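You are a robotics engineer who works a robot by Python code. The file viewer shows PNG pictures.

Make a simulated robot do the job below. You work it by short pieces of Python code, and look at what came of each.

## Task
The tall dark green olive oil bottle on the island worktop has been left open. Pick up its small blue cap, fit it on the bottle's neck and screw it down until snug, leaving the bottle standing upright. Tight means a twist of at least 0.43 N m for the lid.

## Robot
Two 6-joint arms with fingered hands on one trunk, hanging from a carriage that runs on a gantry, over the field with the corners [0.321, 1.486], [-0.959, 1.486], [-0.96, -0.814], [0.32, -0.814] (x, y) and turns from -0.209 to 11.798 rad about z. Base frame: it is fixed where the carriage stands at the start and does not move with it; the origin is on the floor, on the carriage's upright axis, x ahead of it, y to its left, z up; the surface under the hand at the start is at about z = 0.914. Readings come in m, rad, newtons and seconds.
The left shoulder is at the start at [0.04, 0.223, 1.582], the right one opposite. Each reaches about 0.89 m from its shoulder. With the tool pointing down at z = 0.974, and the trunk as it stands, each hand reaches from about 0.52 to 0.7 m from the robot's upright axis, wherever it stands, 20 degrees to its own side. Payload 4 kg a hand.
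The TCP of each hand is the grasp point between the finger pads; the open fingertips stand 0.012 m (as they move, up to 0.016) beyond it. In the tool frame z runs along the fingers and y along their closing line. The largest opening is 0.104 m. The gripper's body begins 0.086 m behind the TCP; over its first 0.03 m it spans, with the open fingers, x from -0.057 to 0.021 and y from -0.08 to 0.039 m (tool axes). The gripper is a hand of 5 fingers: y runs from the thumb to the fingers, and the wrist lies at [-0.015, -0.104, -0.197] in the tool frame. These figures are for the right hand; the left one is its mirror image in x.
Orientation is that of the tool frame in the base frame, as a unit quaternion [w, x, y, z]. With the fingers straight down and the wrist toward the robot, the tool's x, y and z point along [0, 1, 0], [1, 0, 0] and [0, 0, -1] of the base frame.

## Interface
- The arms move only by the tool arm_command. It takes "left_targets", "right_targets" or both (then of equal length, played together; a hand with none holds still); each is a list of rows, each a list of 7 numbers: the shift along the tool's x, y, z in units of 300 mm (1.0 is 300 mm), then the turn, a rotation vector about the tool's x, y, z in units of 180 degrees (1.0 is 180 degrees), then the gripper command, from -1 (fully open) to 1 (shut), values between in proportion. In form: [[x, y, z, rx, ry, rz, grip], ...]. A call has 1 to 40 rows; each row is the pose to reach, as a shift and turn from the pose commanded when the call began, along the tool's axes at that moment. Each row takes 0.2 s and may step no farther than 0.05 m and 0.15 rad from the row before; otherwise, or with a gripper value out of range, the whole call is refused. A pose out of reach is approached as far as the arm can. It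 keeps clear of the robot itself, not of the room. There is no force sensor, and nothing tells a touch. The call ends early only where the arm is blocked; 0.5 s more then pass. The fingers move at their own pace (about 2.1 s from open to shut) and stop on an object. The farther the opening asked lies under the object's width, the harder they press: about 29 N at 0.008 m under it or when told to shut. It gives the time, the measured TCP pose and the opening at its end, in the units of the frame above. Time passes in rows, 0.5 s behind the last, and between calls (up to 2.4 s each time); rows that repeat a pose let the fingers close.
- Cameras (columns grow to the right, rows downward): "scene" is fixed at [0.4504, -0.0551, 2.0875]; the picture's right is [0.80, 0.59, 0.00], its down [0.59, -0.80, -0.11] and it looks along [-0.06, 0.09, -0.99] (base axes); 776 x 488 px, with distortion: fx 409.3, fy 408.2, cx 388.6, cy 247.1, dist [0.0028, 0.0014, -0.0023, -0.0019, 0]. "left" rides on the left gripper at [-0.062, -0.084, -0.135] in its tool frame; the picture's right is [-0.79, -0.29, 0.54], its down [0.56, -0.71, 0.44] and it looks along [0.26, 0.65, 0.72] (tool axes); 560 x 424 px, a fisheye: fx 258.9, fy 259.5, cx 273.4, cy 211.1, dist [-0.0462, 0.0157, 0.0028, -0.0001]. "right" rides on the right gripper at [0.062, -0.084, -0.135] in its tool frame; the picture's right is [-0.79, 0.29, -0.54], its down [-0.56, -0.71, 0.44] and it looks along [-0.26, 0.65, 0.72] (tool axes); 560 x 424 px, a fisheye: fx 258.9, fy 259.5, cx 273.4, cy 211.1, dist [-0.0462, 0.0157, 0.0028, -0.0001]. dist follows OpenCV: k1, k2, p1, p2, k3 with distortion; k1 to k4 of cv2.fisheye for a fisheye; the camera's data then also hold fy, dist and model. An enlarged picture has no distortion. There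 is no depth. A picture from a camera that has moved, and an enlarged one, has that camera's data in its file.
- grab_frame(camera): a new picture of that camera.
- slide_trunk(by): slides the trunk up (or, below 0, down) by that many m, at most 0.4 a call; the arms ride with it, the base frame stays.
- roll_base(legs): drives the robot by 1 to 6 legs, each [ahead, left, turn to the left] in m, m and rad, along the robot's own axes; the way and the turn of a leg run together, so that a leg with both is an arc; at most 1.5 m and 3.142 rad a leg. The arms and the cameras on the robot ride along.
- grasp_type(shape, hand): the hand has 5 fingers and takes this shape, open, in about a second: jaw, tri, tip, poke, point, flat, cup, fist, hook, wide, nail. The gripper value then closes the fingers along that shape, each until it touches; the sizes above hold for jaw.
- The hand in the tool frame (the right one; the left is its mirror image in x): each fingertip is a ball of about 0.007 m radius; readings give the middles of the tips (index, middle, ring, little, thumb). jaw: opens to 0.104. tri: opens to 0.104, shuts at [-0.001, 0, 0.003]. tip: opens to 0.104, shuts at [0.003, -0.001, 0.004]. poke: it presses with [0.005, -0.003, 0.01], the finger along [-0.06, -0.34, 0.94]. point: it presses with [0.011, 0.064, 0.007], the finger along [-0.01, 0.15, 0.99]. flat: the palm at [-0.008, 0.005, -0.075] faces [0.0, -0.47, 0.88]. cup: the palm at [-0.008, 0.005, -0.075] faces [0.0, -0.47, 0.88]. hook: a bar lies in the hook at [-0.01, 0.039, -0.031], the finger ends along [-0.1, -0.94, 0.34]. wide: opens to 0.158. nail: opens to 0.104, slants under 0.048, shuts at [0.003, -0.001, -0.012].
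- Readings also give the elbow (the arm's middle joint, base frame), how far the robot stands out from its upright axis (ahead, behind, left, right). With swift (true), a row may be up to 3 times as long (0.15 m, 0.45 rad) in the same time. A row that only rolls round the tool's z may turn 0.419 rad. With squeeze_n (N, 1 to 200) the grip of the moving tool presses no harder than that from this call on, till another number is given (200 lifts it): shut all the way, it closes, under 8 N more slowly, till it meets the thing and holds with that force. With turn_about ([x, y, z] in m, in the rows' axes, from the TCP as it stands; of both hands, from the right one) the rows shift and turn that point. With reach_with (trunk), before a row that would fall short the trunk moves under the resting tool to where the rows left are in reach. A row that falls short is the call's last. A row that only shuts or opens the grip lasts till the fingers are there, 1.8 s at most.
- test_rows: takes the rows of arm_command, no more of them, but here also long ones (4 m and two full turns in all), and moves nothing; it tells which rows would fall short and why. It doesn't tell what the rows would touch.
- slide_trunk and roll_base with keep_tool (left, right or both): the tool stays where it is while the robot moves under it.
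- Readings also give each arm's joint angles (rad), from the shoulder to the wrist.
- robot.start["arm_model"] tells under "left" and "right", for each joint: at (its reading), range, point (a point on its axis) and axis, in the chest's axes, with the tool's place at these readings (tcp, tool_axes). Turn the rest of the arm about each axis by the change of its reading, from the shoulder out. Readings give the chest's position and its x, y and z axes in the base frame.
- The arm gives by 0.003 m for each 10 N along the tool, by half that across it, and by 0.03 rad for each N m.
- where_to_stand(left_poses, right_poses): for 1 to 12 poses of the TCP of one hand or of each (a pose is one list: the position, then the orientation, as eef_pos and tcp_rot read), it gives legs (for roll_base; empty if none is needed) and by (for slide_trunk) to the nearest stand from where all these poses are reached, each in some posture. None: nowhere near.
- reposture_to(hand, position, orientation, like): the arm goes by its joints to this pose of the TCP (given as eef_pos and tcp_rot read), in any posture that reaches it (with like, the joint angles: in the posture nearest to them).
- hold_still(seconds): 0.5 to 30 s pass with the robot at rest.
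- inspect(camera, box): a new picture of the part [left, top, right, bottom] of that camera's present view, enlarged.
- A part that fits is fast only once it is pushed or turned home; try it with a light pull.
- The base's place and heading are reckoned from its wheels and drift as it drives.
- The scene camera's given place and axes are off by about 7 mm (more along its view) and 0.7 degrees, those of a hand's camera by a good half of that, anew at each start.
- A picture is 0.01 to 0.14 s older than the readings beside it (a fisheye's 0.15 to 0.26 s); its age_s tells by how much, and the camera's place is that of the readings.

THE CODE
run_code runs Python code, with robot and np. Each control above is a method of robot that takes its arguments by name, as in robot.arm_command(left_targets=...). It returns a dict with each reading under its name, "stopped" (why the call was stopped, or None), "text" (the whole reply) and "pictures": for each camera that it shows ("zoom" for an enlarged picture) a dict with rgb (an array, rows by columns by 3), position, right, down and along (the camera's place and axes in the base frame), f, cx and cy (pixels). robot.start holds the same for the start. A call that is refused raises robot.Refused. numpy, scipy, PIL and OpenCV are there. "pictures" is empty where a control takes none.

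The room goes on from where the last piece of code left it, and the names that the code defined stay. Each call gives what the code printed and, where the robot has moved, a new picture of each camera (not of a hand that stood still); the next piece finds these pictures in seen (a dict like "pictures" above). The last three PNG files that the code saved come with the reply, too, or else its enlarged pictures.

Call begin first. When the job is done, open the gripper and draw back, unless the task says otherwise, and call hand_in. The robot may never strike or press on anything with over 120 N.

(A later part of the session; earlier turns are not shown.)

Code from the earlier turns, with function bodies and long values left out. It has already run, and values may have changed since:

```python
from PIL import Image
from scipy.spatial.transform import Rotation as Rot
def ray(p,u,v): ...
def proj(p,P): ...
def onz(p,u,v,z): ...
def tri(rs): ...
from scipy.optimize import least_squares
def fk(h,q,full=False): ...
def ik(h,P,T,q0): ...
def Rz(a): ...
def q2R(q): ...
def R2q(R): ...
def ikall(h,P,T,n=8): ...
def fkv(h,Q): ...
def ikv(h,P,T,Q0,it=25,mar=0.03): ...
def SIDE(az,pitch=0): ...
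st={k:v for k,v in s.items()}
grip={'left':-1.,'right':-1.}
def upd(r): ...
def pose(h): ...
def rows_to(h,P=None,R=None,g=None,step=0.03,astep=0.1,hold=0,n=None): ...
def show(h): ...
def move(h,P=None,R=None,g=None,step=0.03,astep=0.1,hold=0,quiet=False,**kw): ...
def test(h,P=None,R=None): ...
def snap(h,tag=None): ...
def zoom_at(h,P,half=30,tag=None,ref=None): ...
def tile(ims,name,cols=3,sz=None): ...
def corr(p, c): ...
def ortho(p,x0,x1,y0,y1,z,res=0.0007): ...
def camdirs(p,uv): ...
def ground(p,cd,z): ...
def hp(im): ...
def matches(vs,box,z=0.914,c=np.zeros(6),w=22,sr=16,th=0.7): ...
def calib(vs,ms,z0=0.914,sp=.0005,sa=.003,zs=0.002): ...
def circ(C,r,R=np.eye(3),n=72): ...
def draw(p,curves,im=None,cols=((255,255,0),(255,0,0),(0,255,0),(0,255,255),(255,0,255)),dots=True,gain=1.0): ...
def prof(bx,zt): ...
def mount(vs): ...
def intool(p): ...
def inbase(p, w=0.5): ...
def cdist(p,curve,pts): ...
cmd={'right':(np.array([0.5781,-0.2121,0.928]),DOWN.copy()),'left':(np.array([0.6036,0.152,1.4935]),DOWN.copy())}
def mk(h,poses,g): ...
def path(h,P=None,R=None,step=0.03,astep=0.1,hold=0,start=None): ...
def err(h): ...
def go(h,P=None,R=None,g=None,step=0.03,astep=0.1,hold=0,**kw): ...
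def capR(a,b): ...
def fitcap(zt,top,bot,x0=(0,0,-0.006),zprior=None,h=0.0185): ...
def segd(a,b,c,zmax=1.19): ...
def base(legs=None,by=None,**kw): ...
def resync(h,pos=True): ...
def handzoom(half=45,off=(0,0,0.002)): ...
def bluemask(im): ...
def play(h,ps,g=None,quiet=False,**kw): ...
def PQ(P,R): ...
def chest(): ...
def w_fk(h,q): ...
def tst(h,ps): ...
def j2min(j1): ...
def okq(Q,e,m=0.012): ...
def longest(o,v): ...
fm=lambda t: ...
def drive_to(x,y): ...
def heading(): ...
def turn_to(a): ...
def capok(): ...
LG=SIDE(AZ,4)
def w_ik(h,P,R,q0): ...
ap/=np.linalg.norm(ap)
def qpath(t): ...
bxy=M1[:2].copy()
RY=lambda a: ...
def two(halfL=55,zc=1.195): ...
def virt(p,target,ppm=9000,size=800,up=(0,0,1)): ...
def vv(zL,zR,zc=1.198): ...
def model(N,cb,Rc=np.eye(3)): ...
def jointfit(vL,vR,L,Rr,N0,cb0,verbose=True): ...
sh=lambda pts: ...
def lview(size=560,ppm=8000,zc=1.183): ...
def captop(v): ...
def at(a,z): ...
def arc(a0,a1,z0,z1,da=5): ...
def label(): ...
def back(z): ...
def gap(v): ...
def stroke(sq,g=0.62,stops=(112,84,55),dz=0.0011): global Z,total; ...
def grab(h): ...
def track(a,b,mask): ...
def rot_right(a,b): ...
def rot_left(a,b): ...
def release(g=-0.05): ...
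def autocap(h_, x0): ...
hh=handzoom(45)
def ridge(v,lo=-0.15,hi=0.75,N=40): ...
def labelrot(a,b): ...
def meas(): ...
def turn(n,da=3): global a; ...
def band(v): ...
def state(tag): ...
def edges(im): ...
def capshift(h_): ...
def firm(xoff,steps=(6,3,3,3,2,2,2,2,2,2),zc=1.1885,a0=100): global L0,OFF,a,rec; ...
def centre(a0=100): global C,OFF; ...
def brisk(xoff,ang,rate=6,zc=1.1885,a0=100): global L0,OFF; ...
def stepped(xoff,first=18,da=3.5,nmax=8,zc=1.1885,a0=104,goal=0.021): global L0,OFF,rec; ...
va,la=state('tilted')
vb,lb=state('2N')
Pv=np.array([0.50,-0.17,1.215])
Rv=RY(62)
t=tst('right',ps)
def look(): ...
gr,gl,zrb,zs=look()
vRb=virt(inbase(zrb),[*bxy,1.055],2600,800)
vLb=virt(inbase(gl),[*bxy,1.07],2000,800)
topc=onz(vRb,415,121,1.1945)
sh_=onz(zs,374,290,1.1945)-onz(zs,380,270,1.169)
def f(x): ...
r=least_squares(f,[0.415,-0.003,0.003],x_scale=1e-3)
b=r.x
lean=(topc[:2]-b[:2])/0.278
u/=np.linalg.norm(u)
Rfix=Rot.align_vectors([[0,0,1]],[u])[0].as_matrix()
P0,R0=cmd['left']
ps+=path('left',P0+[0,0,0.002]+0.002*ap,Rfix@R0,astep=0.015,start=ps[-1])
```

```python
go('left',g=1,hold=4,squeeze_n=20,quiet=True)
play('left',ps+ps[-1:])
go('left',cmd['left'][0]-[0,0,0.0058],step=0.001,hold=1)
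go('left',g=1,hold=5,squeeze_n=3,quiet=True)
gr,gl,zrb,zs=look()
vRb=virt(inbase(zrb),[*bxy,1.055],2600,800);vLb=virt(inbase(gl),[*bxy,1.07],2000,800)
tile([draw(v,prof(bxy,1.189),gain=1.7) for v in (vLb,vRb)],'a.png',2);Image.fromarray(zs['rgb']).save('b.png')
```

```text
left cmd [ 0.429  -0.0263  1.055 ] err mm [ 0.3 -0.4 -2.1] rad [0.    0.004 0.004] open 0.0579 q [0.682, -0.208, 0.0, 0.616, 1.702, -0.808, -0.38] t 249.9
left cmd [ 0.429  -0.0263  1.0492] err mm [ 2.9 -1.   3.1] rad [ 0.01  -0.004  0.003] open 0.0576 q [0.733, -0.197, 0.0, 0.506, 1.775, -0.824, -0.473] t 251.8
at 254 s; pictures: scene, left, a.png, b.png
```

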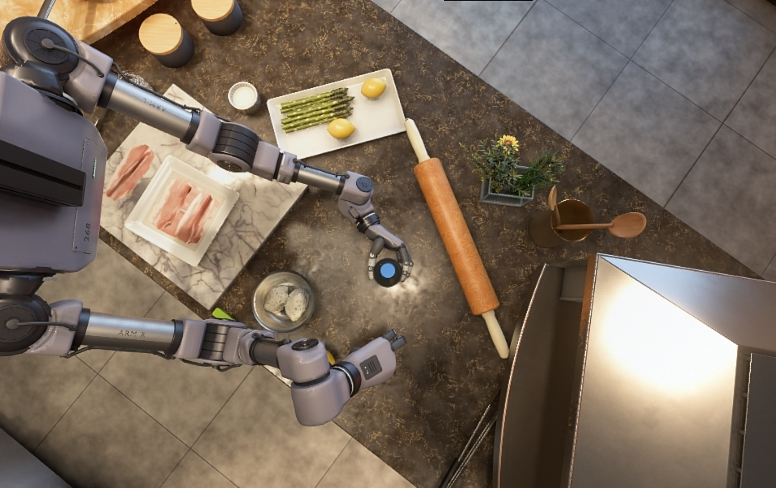

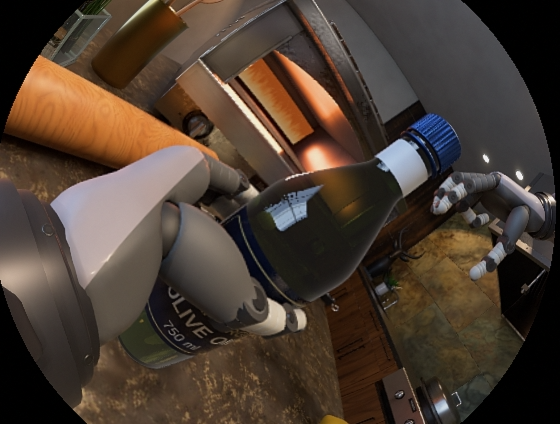

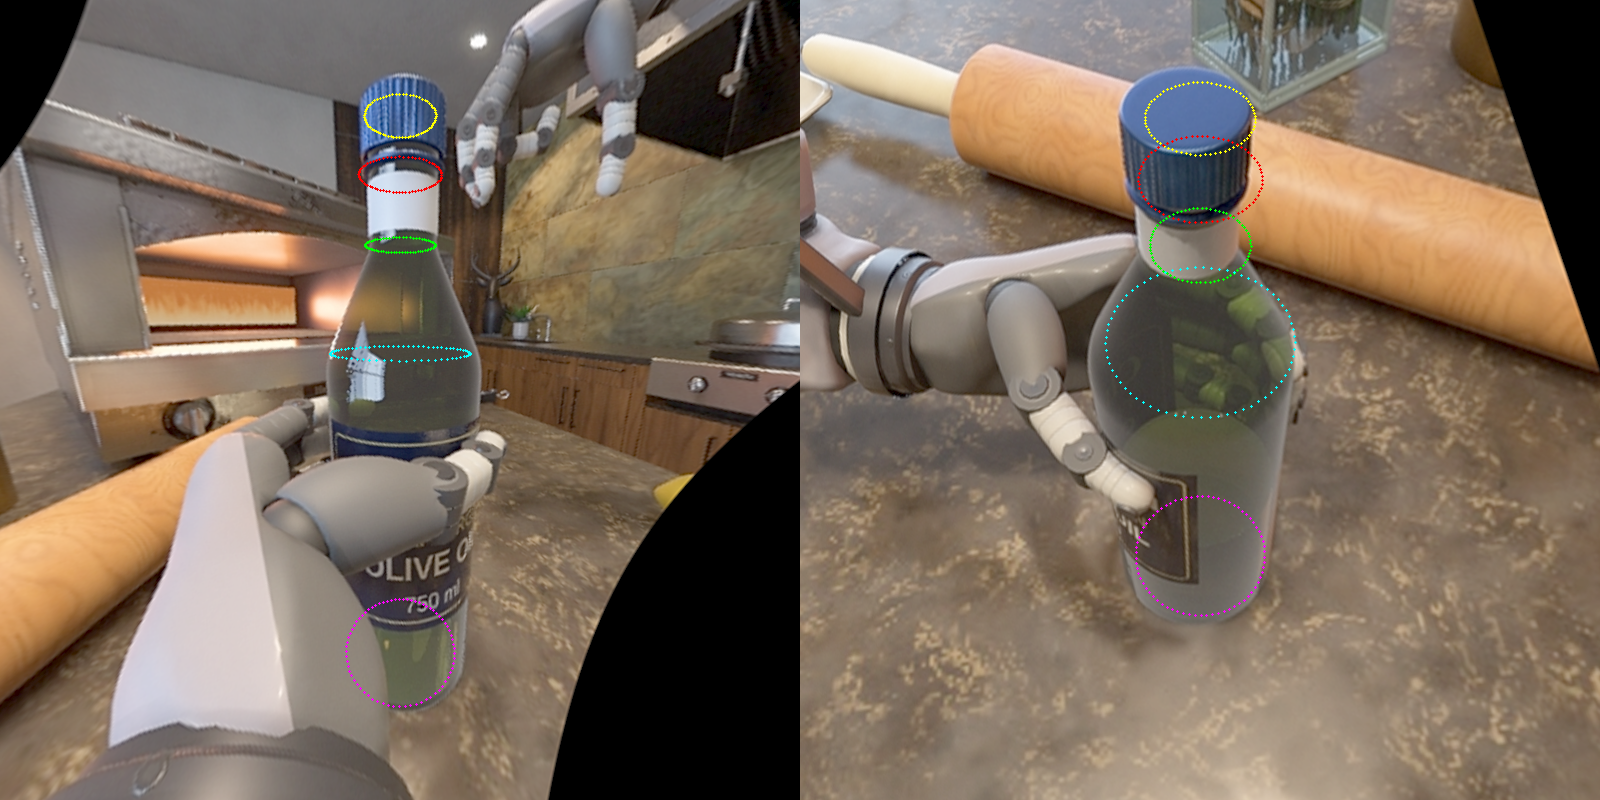

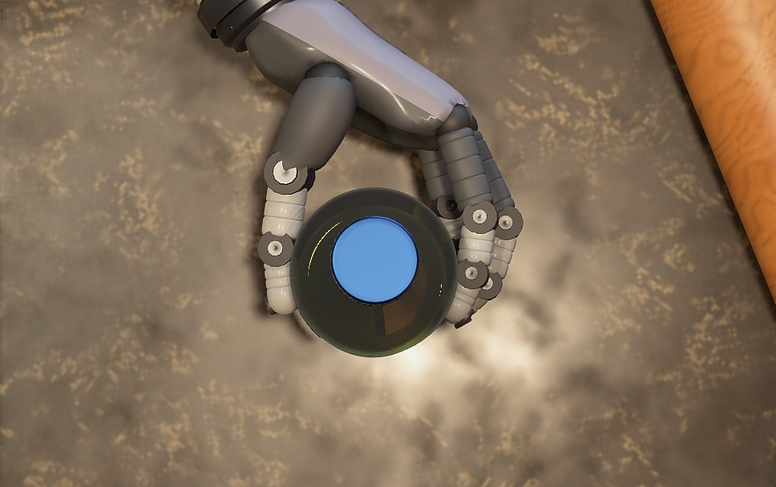

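```python
go('left',g=-0.75,hold=4,quiet=True)
gr=grab('right');zt_=zoom_at('right',[*bxy,1.185],30,ref=gr);vt=virt(inbase(zt_),[*bxy,1.185],8000,560)
zs=robot.inspect(camera='scene',box=[340,225,440,310])['pictures']['zoom']
m=bluemask(zs['rgb']);print(m)
b2=bxy+(onz(zs,*m[1],1.1945)-onz(zs,380,270,1.169))[:2];print('bottle now',b2)
go('left',np.r_[b2,1.053]+0.004*ap-0.001*LG[:,1],LG,step=0.003,astep=0.03,hold=2)
go('left',g=1,hold=7,squeeze_n=6,quiet=True);print(st['left_fingertips'])
go('left',g=1,hold=5,squeeze_n=28);print(st['left_fingertips'])
zs2=robot.inspect(camera='scene',box=[340,225,440,310])['pictures']['zoom'];m2=bluemask(zs2['rgb']);print(m2)
b3=bxy+(onz(zs,*m2[1],1.1945)-onz(zs,380,270,1.169))[:2];print('top now',b3)
tile([zs['rgb'],zs2['rgb']],'a.png',2)
```

```text
([329, 216, 88, 88, 6091], [372.6, 259.4])
bottle now [ 0.4231 -0.021 ]
left cmd [ 0.4245 -0.0249  1.053 ] err mm [ 0.2 -1.4  0. ] rad [ 0.001 -0.001 -0.004] open 0.0911 q [0.586, -0.237, 0.0, 0.852, 1.414, -0.787, -0.157] t 257.6
[[-0.0093, 0.0409, 0.0034], [0.0106, 0.0408, 0.0043], [0.0303, 0.0429, 0.0005], [0.0509, 0.0381, -0.0121], [-0.0004, -0.0401, 0.0023]]
left cmd [ 0.4245 -0.0249  1.053 ] err mm [ 1.3 -0.2  0.1] rad [ 0.006 -0.003 -0.005] open 0.0579 q [0.588, -0.237, 0.0, 0.85, 1.41, -0.785, -0.159] t 261.8
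[[-0.0094, 0.0386, 0.0038], [0.0098, 0.0405, 0.0045], [0.0304, 0.0417, -0.0001], [0.0509, 0.0381, -0.0121], [-0.0004, -0.0384, 0.0033]]
([334, 213, 87, 88, 6067], [376.9, 256.4])
top now [ 0.4237 -0.0191]
at 262 s; pictures: scene, left, a.png
```

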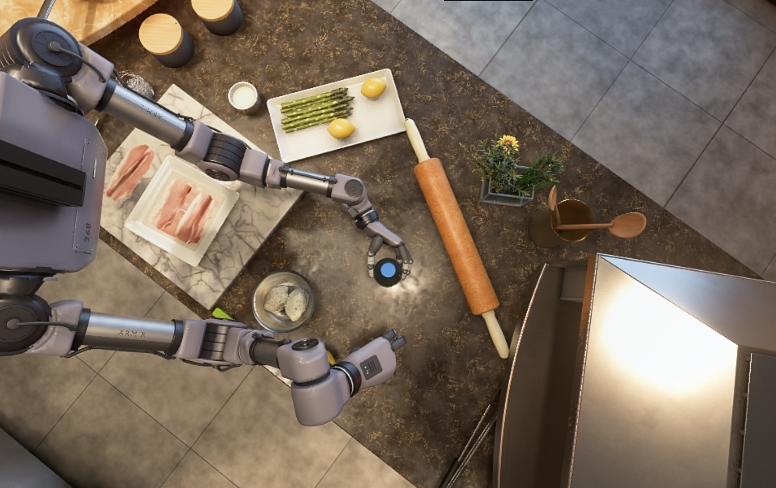

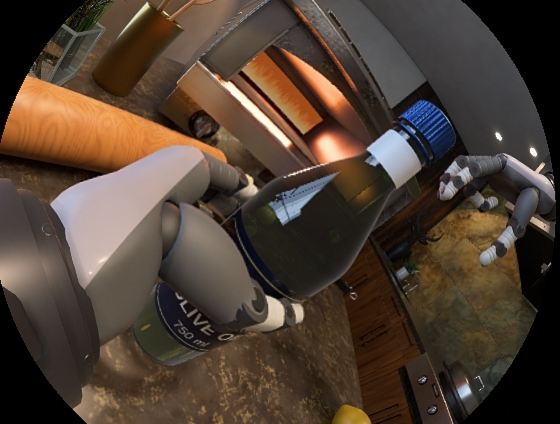

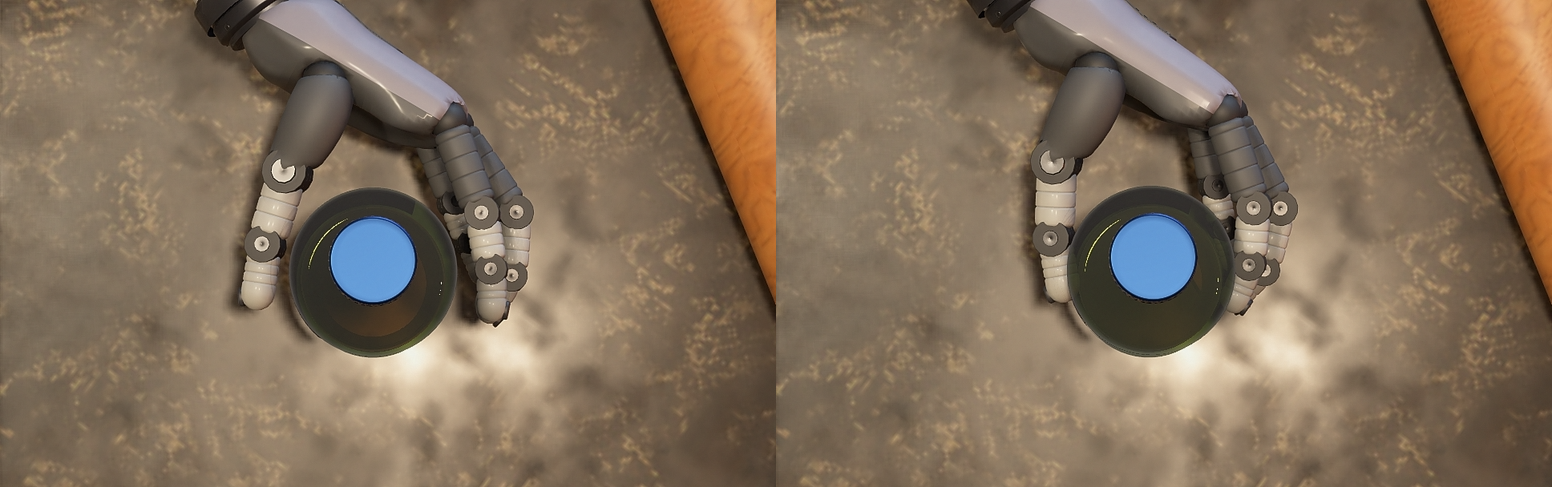

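```python
C=np.r_[b3+[0.0005,-0.0019],1.189];OFF=np.array([-0.001,-0.0003,0])
ps=path('right',[0.47,-0.11,1.23],RY(75),step=0.02);ps+=path('right',*at(100,1.228),step=0.02,start=ps[-1]);ps+=path('right',*at(100,1.189),step=0.008,start=ps[-1],hold=2)
t=tst('right',ps);assert 'every row' in t,t
play('right',ps)
go('right',g=-0.05,hold=3,quiet=True)
centre();play('right',[at(100,1.189)]*3,quiet=True)
h_=handzoom(45);print(capshift(h_),C)
v=lview();print(band(v),captop(v))
tile([draw(v,[],gain=1.8),draw(h_,[],gain=1.8),draw(hh,[],gain=1.8)],'a.png',3)
```

```text
right cmd [ 0.4232 -0.0209  1.189 ] err mm [ 0.8  1.2 -0.3] rad [0.006 0.003 0.002] open 0.078 q [0.895, -0.145, 0.0, 1.318, 0.475, -1.829, -0.82] t 265.3
cap offset [ 0.6 -1.8 -0. ] (np.int64(-9), np.int64(11), np.float32(0.89))
(array([-0.0005,  0.0001, -0.    ]), (np.int64(4), np.int64(2), np.float32(0.89))) [ 0.424  -0.0229  1.189 ]
244.5 [(159, 318), (342, 368)]
at 269 s; pictures: scene, right, a.png
```

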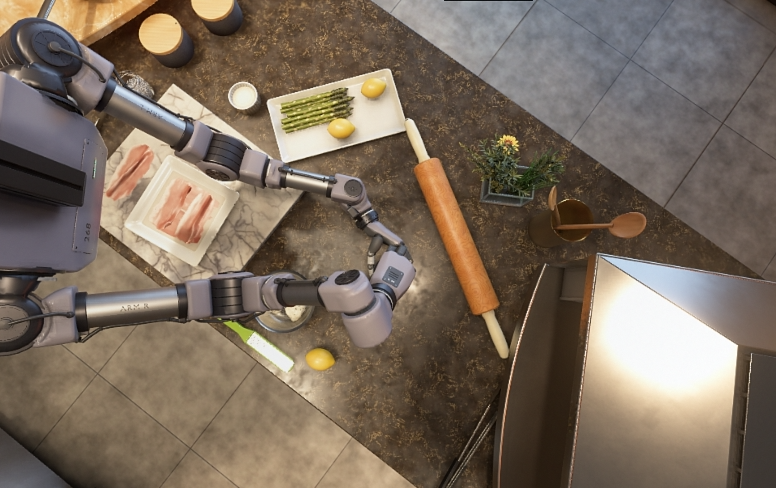

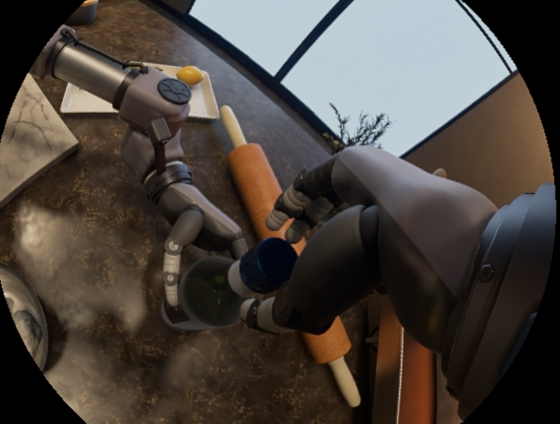

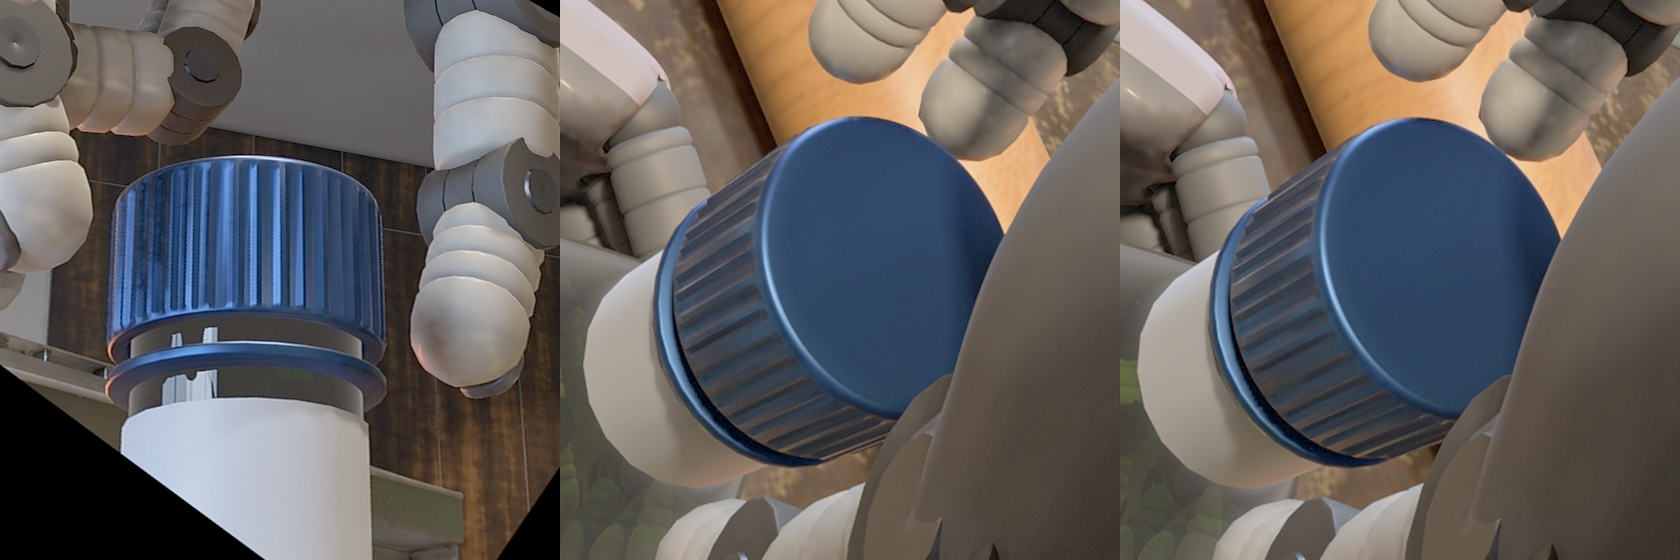

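```python
zc=1.1885;a0=104;xoff=0.0018
ps=arc(100,a0+3,zc,zc,8)+[at(a0,zc)]*3;play('right',ps,quiet=True)
L0=grab('left');vs=lview();print('open ridge %.1f'%ridge(vs,-0.6,0.6)[0],band(vs),'Rerr',err('right')[1].round(3))
go('right',g=0.7,hold=7,squeeze_n=200,quiet=True);print(st['right_opening'])
ps=[]
for i in range(1,4):
    OFF=np.array([-0.001+xoff*i/3,-0.0003,0]);ps.append(at(a0-17*i/3,zc))
a=a0-17;rec=[];best=0
for k in range(6):
    play('right',ps+ps[-1:],quiet=True)
    l=grab('left');v=lview();h_=handzoom(45);rec.append((a,v,l,h_));w=rot_left(L0,l)[0];ft=np.array(st['right_fingertips'])[[0,1,4],:2]
    print(a,'ridge %.1f'%ridge(v)[0],'uc',band(v),'label %.1f'%labelrot(L0,l),'Lrot',w,'Rerr',err('right')[1].round(3),ft.tolist())
    t=-w[2]
    if t>0.0138 or t<best-0.0005 or (ft[2,0]>-0.002 and t>0.012) or ft[2,0]>0.001: break
    best=max(best,t);a-=(3 if t<0.0105 else 2);ps=[at(a,zc)]
release()
ve=lview();le=grab('left');print('after ridge %.1f'%ridge(ve,-0.6,0.6)[0],band(ve),'label %.1f'%labelrot(L0,le),rot_left(L0,le)[0],captop(ve))
tile([draw(x,[],gain=1.8) for x in (vs,rec[-1][1],ve)],'a.png',3)
```

```text
open ridge -2.5 243.0 Rerr [0.004 0.    0.   ]
0.0248
87 ridge -1.9 uc 239.0 label -1.0 Lrot [-0.0003  0.0022 -0.0063] Rerr [ 0.006 -0.     0.004] [[0.0067, 0.0185], [-0.0102, 0.0207], [-0.0047, -0.0207]]
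84 ridge -1.6 uc 241.5 label -1.8 Lrot [-0.0015  0.0029 -0.01  ] Rerr [0.006 0.004 0.015] [[0.0067, 0.0185], [-0.0104, 0.0201], [-0.0022, -0.0212]]
81 ridge -2.1 uc 240.0 label -1.2 Lrot [-0.0015  0.0035 -0.0107] Rerr [ 0.002 -0.002  0.009] [[0.0069, 0.016], [-0.0104, 0.0201], [0.0052, -0.0205]]
spring-back right (array([ 0.77, -0.33, -0.04]), array([-0.0026, -0.0013, -0.0114]), 302, np.float64(0.12)) left (array([ 0.0008, -0.0022,  0.0114]), 236, np.float64(0.09))
  by readings [-0.0018  0.0022 -0.01  ] [ 0.0007 -0.0053  0.0093] [-0.002  0.     0.     0.002 -0.005  0.002  0.005]
after ridge -2.0 235.5 label 0.6 [-0.0007  0.0013  0.0007] [(160, 318), (341, 367)]
at 279 s; pictures: scene, right, a.png
```

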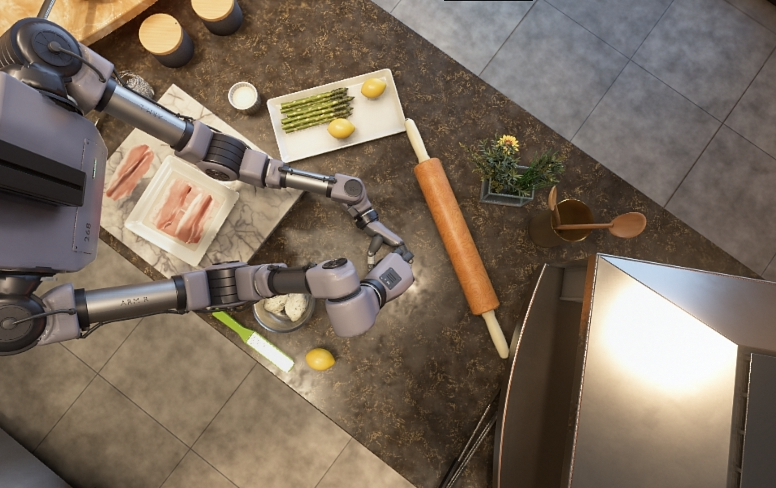

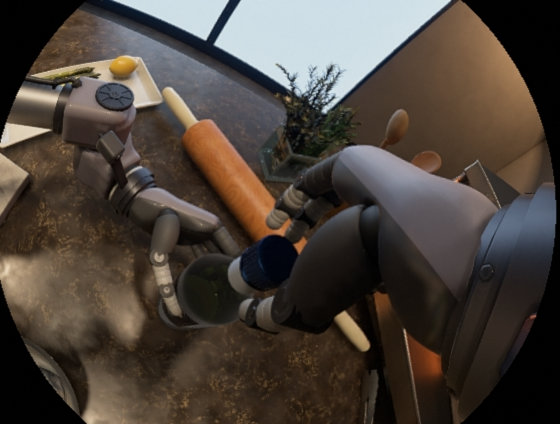

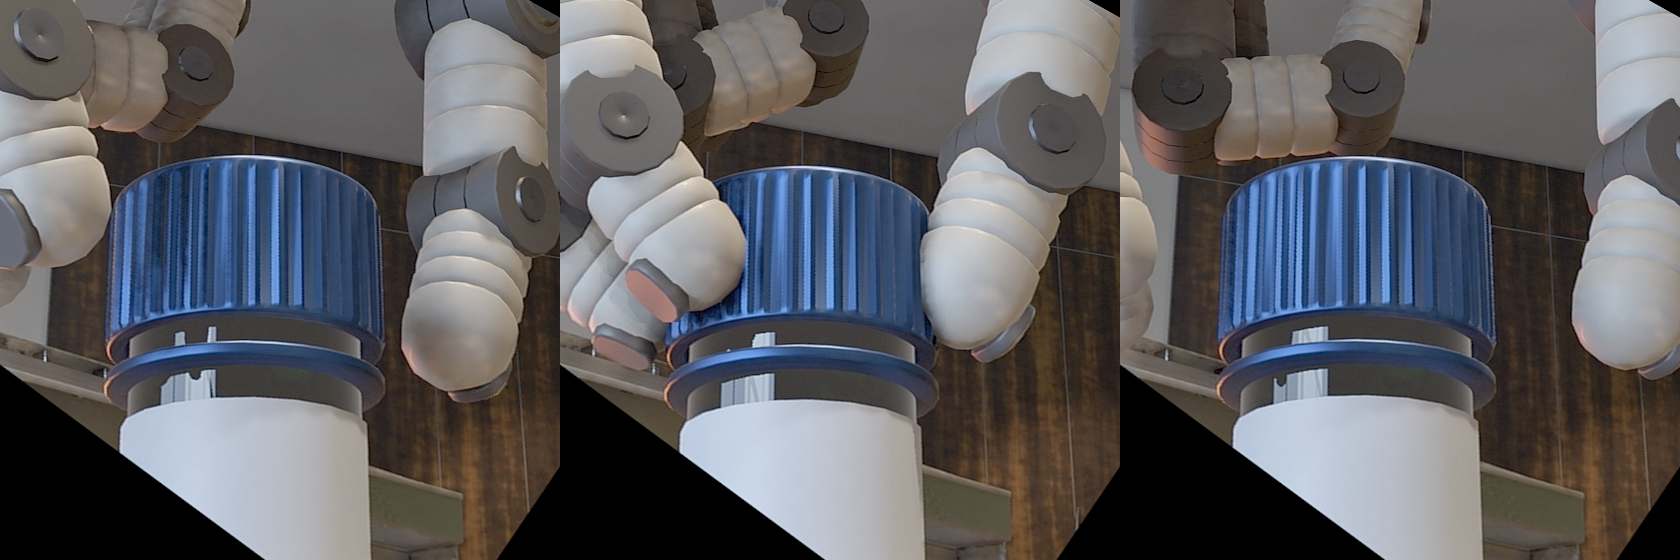

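```python
centre()
zc=1.1885;a0=104;xoff=0.0022
ps=arc(100,a0+3,zc,zc,8)+[at(a0,zc)]*3;play('right',ps,quiet=True)
L0=grab('left');vs=lview();print('open ridge %.1f'%ridge(vs,-0.6,0.6)[0],band(vs),'Rerr',err('right')[1].round(3))
go('right',g=1,hold=7,squeeze_n=200,quiet=True);print(st['right_opening'])
ps=[]
for i in range(1,4):
    OFF=np.array([-0.001+xoff*i/3,-0.0003,0]);ps.append(at(a0-18*i/3,zc))
a=a0-18;rec=[];best=0
for k in range(6):
    play('right',ps+ps[-1:],quiet=True)
    l=grab('left');v=lview();h_=handzoom(45);rec.append((a,v,l,h_));w=rot_left(L0,l)[0];ft=np.array(st['right_fingertips'])[[0,1,4],:2]
    print(a,'ridge %.1f'%ridge(v)[0],'uc',band(v),'label %.1f'%labelrot(L0,l),'Lrot',w,'Rerr',err('right')[1].round(3),ft.tolist())
    t=-w[2]
    if t>0.014 or t<best-0.0005 or (ft[2,0]>-0.002 and t>0.012) or ft[2,0]>0.001: break
    best=max(best,t);a-=(3.5 if t<0.0105 else 2.5);ps=[at(a,zc)]
release()
ve=lview();le=grab('left');print('after ridge %.1f'%ridge(ve,-0.6,0.6)[0],band(ve),'label %.1f'%labelrot(L0,le),rot_left(L0,le)[0],captop(ve))
tile([draw(x,[],gain=1.8) for x in (vs,rec[-1][1],ve)],'a.png',3)
```

```text
cap offset [-2.1  1.6 -0. ] (np.int64(19), np.int64(-2), np.float32(0.89))
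open ridge -2.0 236.5 Rerr [ 0.002 -0.002 -0.004]
0.0227
86 ridge -1.6 uc 238.0 label -1.1 Lrot [ 0.0001  0.0014 -0.0075] Rerr [0.006 0.004 0.006] [[0.0074, 0.0181], [-0.0098, 0.0191], [-0.0047, -0.0222]]
82.5 ridge -1.1 uc 234.0 label -1.5 Lrot [ 0.001   0.0019 -0.011 ] Rerr [0.004 0.004 0.013] [[0.0064, 0.0172], [-0.0098, 0.0191], [-0.003, -0.022]]
80.0 ridge -2.1 uc 241.0 label -0.7 Lrot [ 0.0016  0.0033 -0.0075] Rerr [0.009 0.007 0.002] [[0.0066, 0.013], [-0.01, 0.0185], [0.0108, -0.0162]]
spring-back right (array([ 0.34, -0.72, -0.33]), array([ 0.0003, -0.0012, -0.0064]), 302, np.float64(0.13)) left (array([-0.001 , -0.0019,  0.0076]), 293, np.float64(0.06))
  by readings [-0.0022 -0.0018  0.    ] [ 0.     -0.0033  0.005 ] [ 0.002  0.001  0.    -0.002 -0.002  0.     0.   ]
after ridge -1.8 232.5 label 0.6 [0.0007 0.0014 0.0002] [(163, 319), (341, 367)]
at 291 s; pictures: scene, a.png
```

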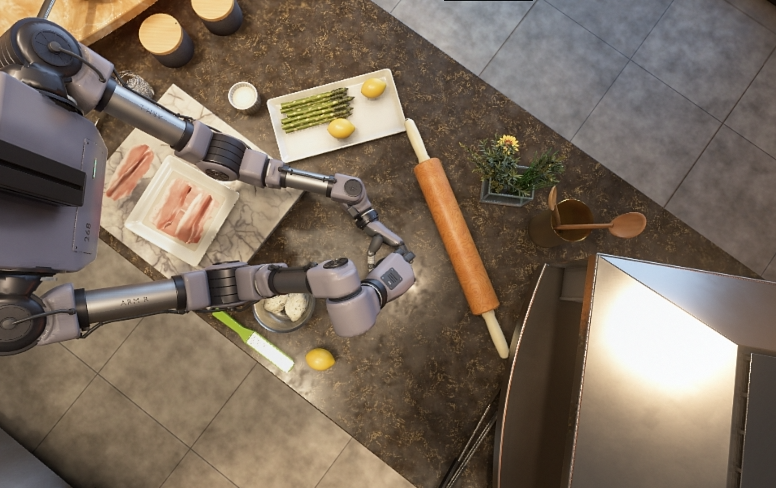

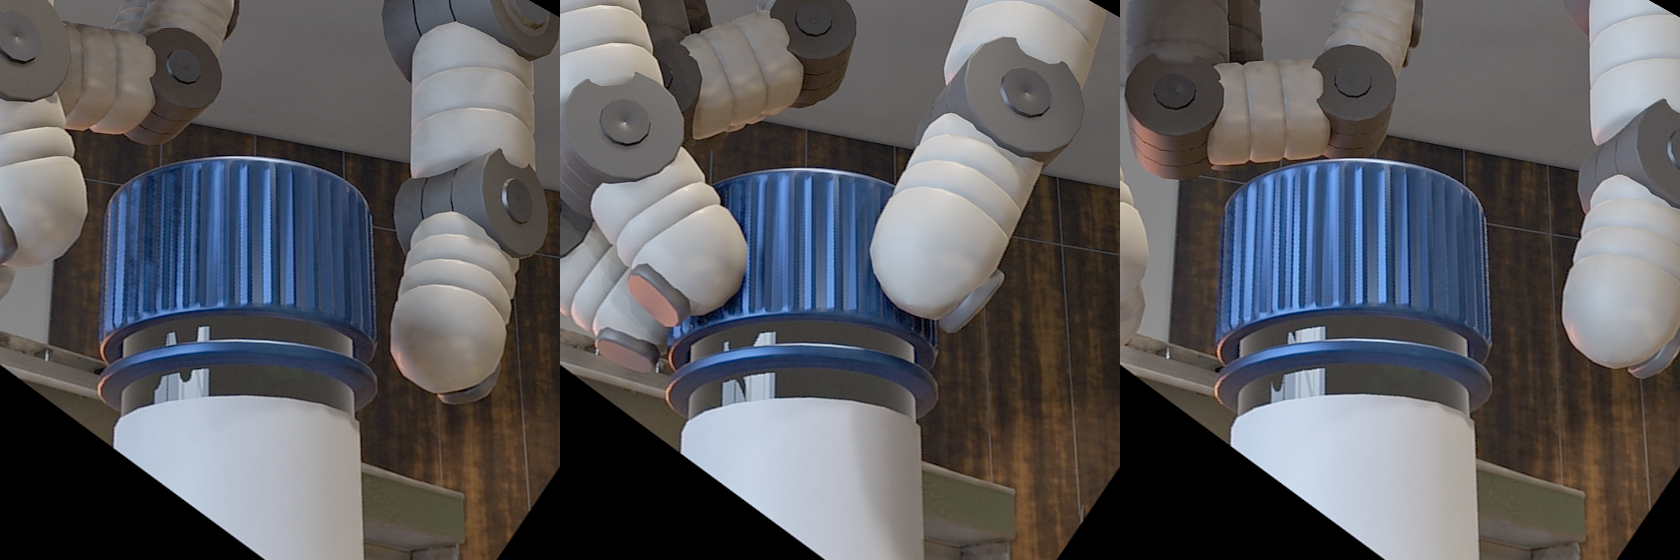

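```python
def quick(ang,xoff=0.0022,n=3,zc=1.1885,a0=104):
    global OFF,L0
    centre()
    ps=arc(100,a0+3,zc,zc,8)+[at(a0,zc)]*3;play('right',ps,quiet=True)
    L0=grab('left');vs=lview();print('open ridge %.1f'%ridge(vs,-0.6,0.6)[0],band(vs),'Rerr',err('right')[1].round(3),'Lerr',err('left')[1].round(3))
    go('right',g=1,hold=7,squeeze_n=200,quiet=True);print(st['right_opening'])
    ps=[]
    for i in range(1,n+1):
        OFF=np.array([-0.001+xoff*i/n,-0.0003,0]);ps.append(at(a0-ang*i/n,zc))
    play('right',ps,quiet=True)
    l=grab('left');v=lview();ft=np.array(st['right_fingertips'])[[0,1,4],:2]
    print('ridge %.1f'%ridge(v)[0],'uc',band(v),'label %.1f'%labelrot(L0,l),'Lrot',rot_left(L0,l)[0],'Rerr',err('right')[1].round(3),'Lerr',err('left')[1].round(3),ft.tolist())
    go('right',g=-0.05,hold=4,quiet=True)
    ve=lview();le=grab('left');print('after ridge %.1f'%ridge(ve,-0.6,0.6)[0],band(ve),'label %.1f'%labelrot(L0,le),rot_left(L0,le)[0],captop(ve),'Rerr',err('right')[1].round(3),'Lerr',err('left')[1].round(3))
    tile([draw(x,[],gain=1.8) for x in (vs,v,ve)],'a.png',3)
quick(26,n=4)
```

```text
cap offset [-1.5  0.2 -0. ] (np.int64(11), np.int64(5), np.float32(0.89))
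open ridge -1.8 231.5 Rerr [ 0.002 -0.002  0.002] Lerr [ 0.     0.004 -0.   ]
0.024
ridge -0.6 uc 229.5 label -1.9 Lrot [-0.0019  0.0041 -0.0089] Rerr [0.007 0.009 0.011] Lerr [ 0.002  0.008 -0.014] [[0.0066, 0.018], [-0.0097, 0.02], [-0.0059, -0.0206]]
after ridge -1.9 230.0 label 0.0 [ 0.0016 -0.0009 -0.0006] [(160, 318), (340, 366)] Rerr [ 0.004  0.004 -0.001] Lerr [ 0.003  0.003 -0.004]
at 301 s; pictures: scene, a.png
```

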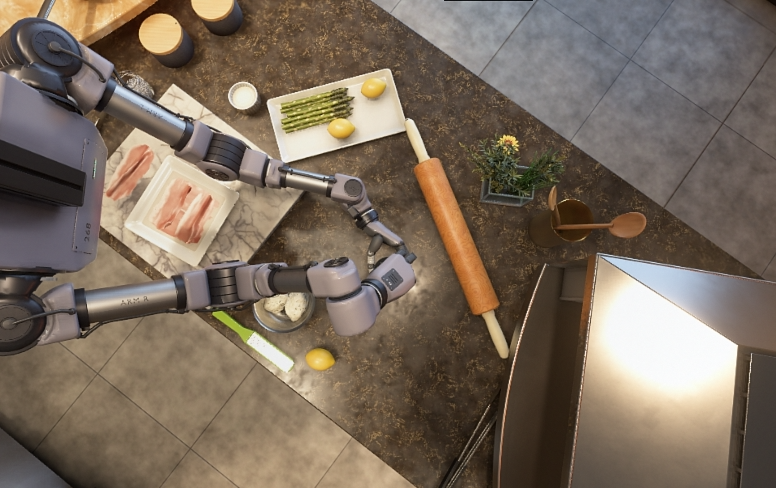

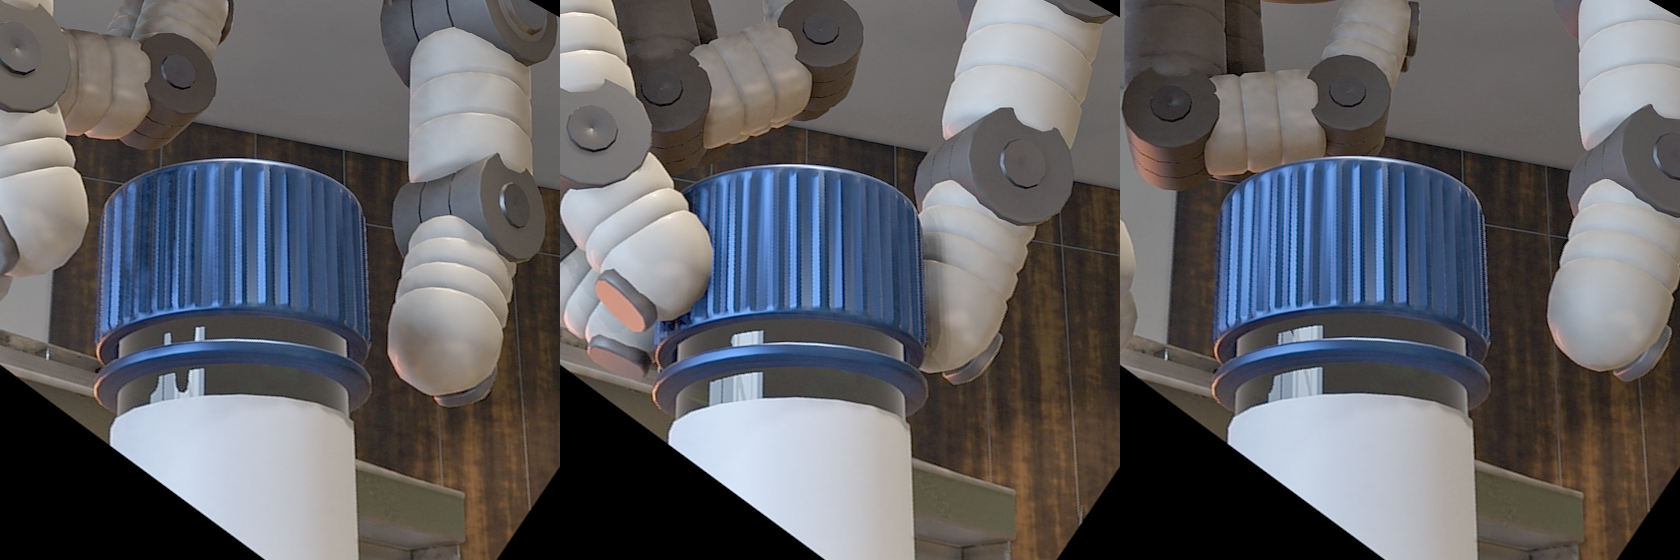

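```python
go('left',g=1,hold=3,squeeze_n=6,quiet=True)
go('left',g=-0.65,hold=4,quiet=True)
go('left',g=1,hold=7,squeeze_n=6,quiet=True)
go('left',g=1,hold=5,squeeze_n=28);print(st['left_fingertips'])
upd(robot.grasp_type(shape='jaw',hand='right'));grip['right']=-1
go('right',g=-0.1,hold=3,quiet=True);print(st['right_fingertips'])
centre()
zc=1.1885;a0=104
ps=arc(100,a0+3,zc,zc,8)+[at(a0,zc)]*3;play('right',ps,quiet=True)
L0=grab('left');vs=lview();print('open ridge %.1f'%ridge(vs,-0.6,0.6)[0],band(vs),'Rerr',err('right')[1].round(3))
h0=handzoom(45)
go('right',g=1,hold=12,squeeze_n=200);print(st['right_fingertips'])
v=lview();h1=handzoom(45);print(band(v),rot_left(L0,grab('left')))
tile([draw(x,[],gain=1.8) for x in (vs,v,h0,h1)],'a.png',2)
```

```text
left cmd [ 0.4245 -0.0249  1.053 ] err mm [-0.4 -0.4 -1.1] rad [ 0.001 -0.001 -0.004] open 0.0575 q [0.585, -0.237, 0.0, 0.855, 1.407, -0.785, -0.15] t 308.1
[[-0.0091, 0.035, 0.0034], [0.0101, 0.0355, 0.0037], [0.029, 0.0376, 0.0007], [0.0514, 0.0388, -0.0105], [0.0004, -0.04, 0.0029]]
[[0.009, 0.035, 0.0033], [-0.01, 0.0362, 0.0038], [-0.0301, 0.0361, -0.0002], [-0.051, 0.0358, -0.0117], [-0.0009, -0.0357, 0.0034]]
cap offset [ 8.8  2.5 -0. ] (np.int64(-56), np.int64(-60), np.float32(0.86))
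open ridge -2.2 243.5 Rerr [ 0.008 -0.001  0.   ]
right cmd [ 0.417  -0.0195  1.1885] err mm [-0.7  0.3 -1.3] rad [ 0.008 -0.001  0.   ] open 0.0234 q [0.901, -0.148, 0.0, 1.311, 0.503, -1.854, -0.871] t 317.6
[[0.0067, 0.0201, 0.0045], [-0.0106, 0.0215, 0.0038], [-0.0271, 0.0141, -0.001], [-0.0452, 0.0146, -0.0119], [-0.0009, -0.0208, 0.0034]]
237.5 (array([-0.0007,  0.0009,  0.0003]), 285, np.float64(0.03))
at 318 s; pictures: scene, right, a.png
```

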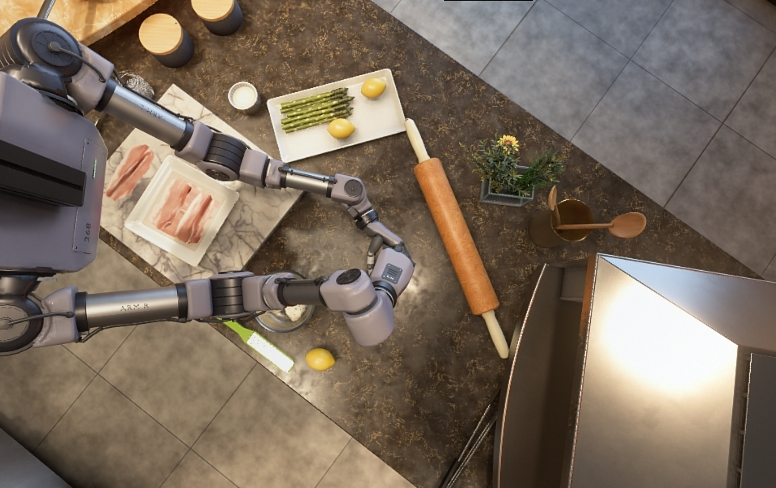

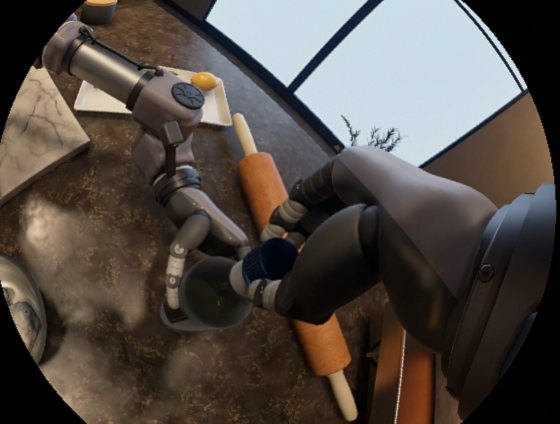

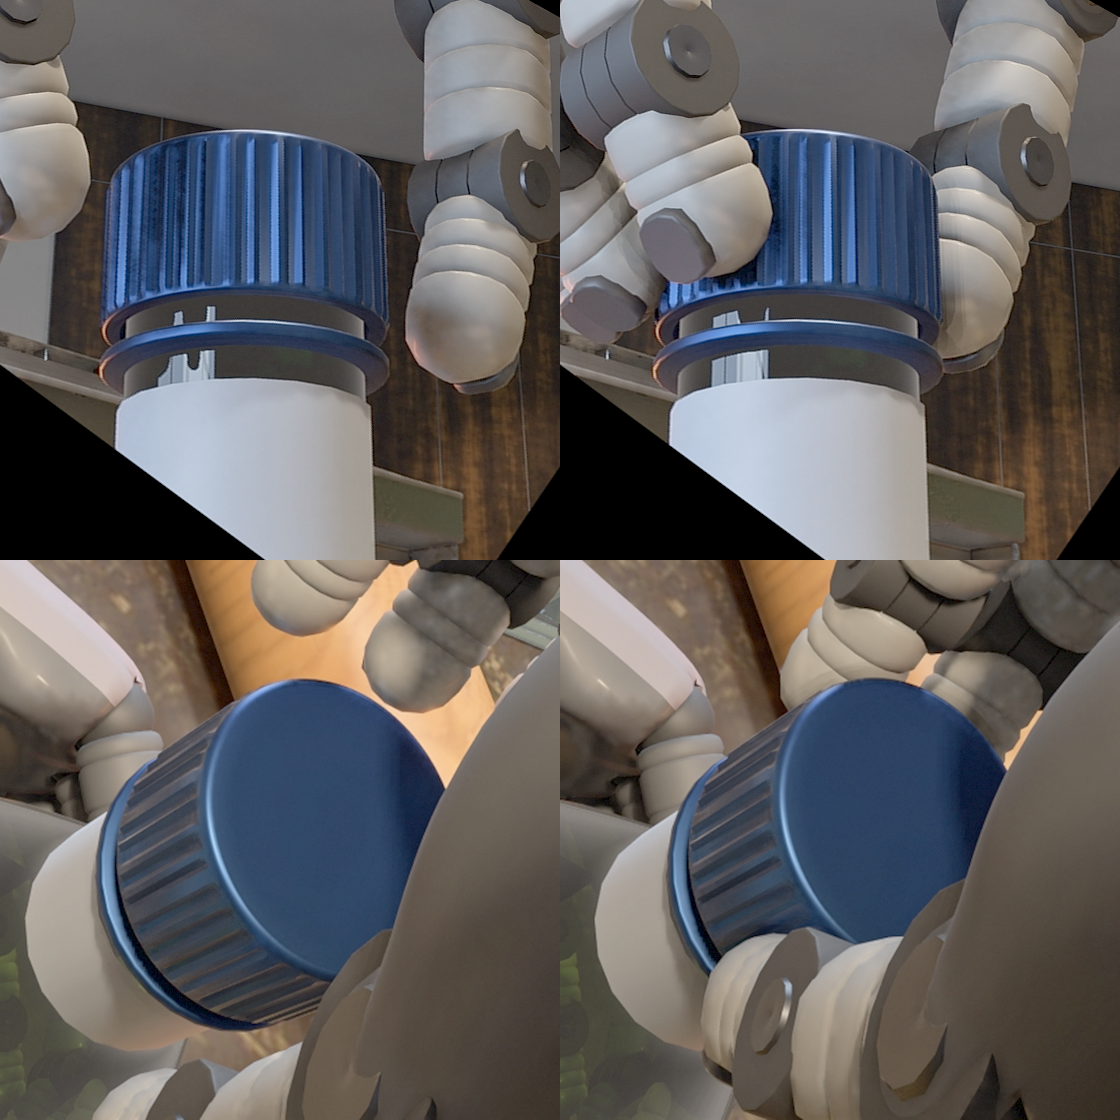

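```python
xoff=0.003;ps=[]
for i in range(1,4):
    OFF=np.array([-0.001+xoff*i/3,-0.0003,0]);ps.append(at(a0-14*i/3,zc))
a=a0-14;rec=[];best=0
for k in range(9):
    play('right',ps+ps[-1:],quiet=True)
    l=grab('left');v=lview();h_=handzoom(45);rec.append((a,v,l,h_));w=rot_left(L0,l)[0];ft=np.array(st['right_fingertips'])[[0,1,2,4],:2]
    print(a,'ridge %.1f'%ridge(v)[0],'uc',band(v),'label %.1f'%labelrot(L0,l),'Lrot',w,'Rerr',err('right')[1].round(3),st['right_opening'],ft.tolist())
    t=-w[2]
    if t>0.02 or t<best-0.0008 or ft[3,0]>-0.001: break
    best=max(best,t);a-=3;ps=[at(a,zc)]
release(-0.1)
ve=lview();le=grab('left');print('after ridge %.1f'%ridge(ve,-0.6,0.6)[0],band(ve),'label %.1f'%labelrot(L0,le),rot_left(L0,le)[0],captop(ve))
tile([draw(x,[],gain=1.8) for x in (vs,rec[-1][1],ve,rec[0][3],rec[len(rec)//2][3],rec[-1][3])],'a.png',3)
```

```text
90 ridge -1.2 uc 233.0 label -1.3 Lrot [-0.0021  0.0035 -0.0048] Rerr [0.006 0.002 0.002] 0.023 [[0.0069, 0.0193], [-0.0095, 0.0215], [-0.0271, 0.0141], [-0.0043, -0.0194]]
87 ridge -1.1 uc 234.5 label -1.7 Lrot [-0.0015  0.004  -0.0079] Rerr [0.008 0.004 0.014] 0.0224 [[0.0074, 0.0194], [-0.0095, 0.0215], [-0.0271, 0.0141], [-0.0028, -0.0194]]
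84 ridge -0.7 uc 233.0 label -2.1 Lrot [-0.0016  0.0042 -0.0102] Rerr [0.006 0.002 0.015] 0.0225 [[0.0074, 0.0194], [-0.0095, 0.0215], [-0.0271, 0.0141], [-0.0018, -0.0198]]
81 ridge -0.9 uc 234.5 label -1.3 Lrot [-0.0019  0.0056 -0.011 ] Rerr [0.002 0.002 0.009] 0.0222 [[0.0068, 0.0173], [-0.0095, 0.0215], [-0.0271, 0.0141], [0.0055, -0.0178]]
spring-back right (array([ 1.19, -0.56, -0.34]), array([-0.0002, -0.0002, -0.0153]), 311, np.float64(0.08)) left (array([ 0.0013, -0.0032,  0.0106]), 285, np.float64(0.08))
  by readings [-0.    -0.    -0.008] [-0.0013 -0.006   0.0088] [ 0.    -0.002  0.     0.    -0.009  0.003  0.006]
after ridge -1.4 238.5 label 0.0 [-0.0008  0.0026 -0.0005] [(136, 297), (320, 347)]
at 323 s; pictures: scene, right, a.png
```

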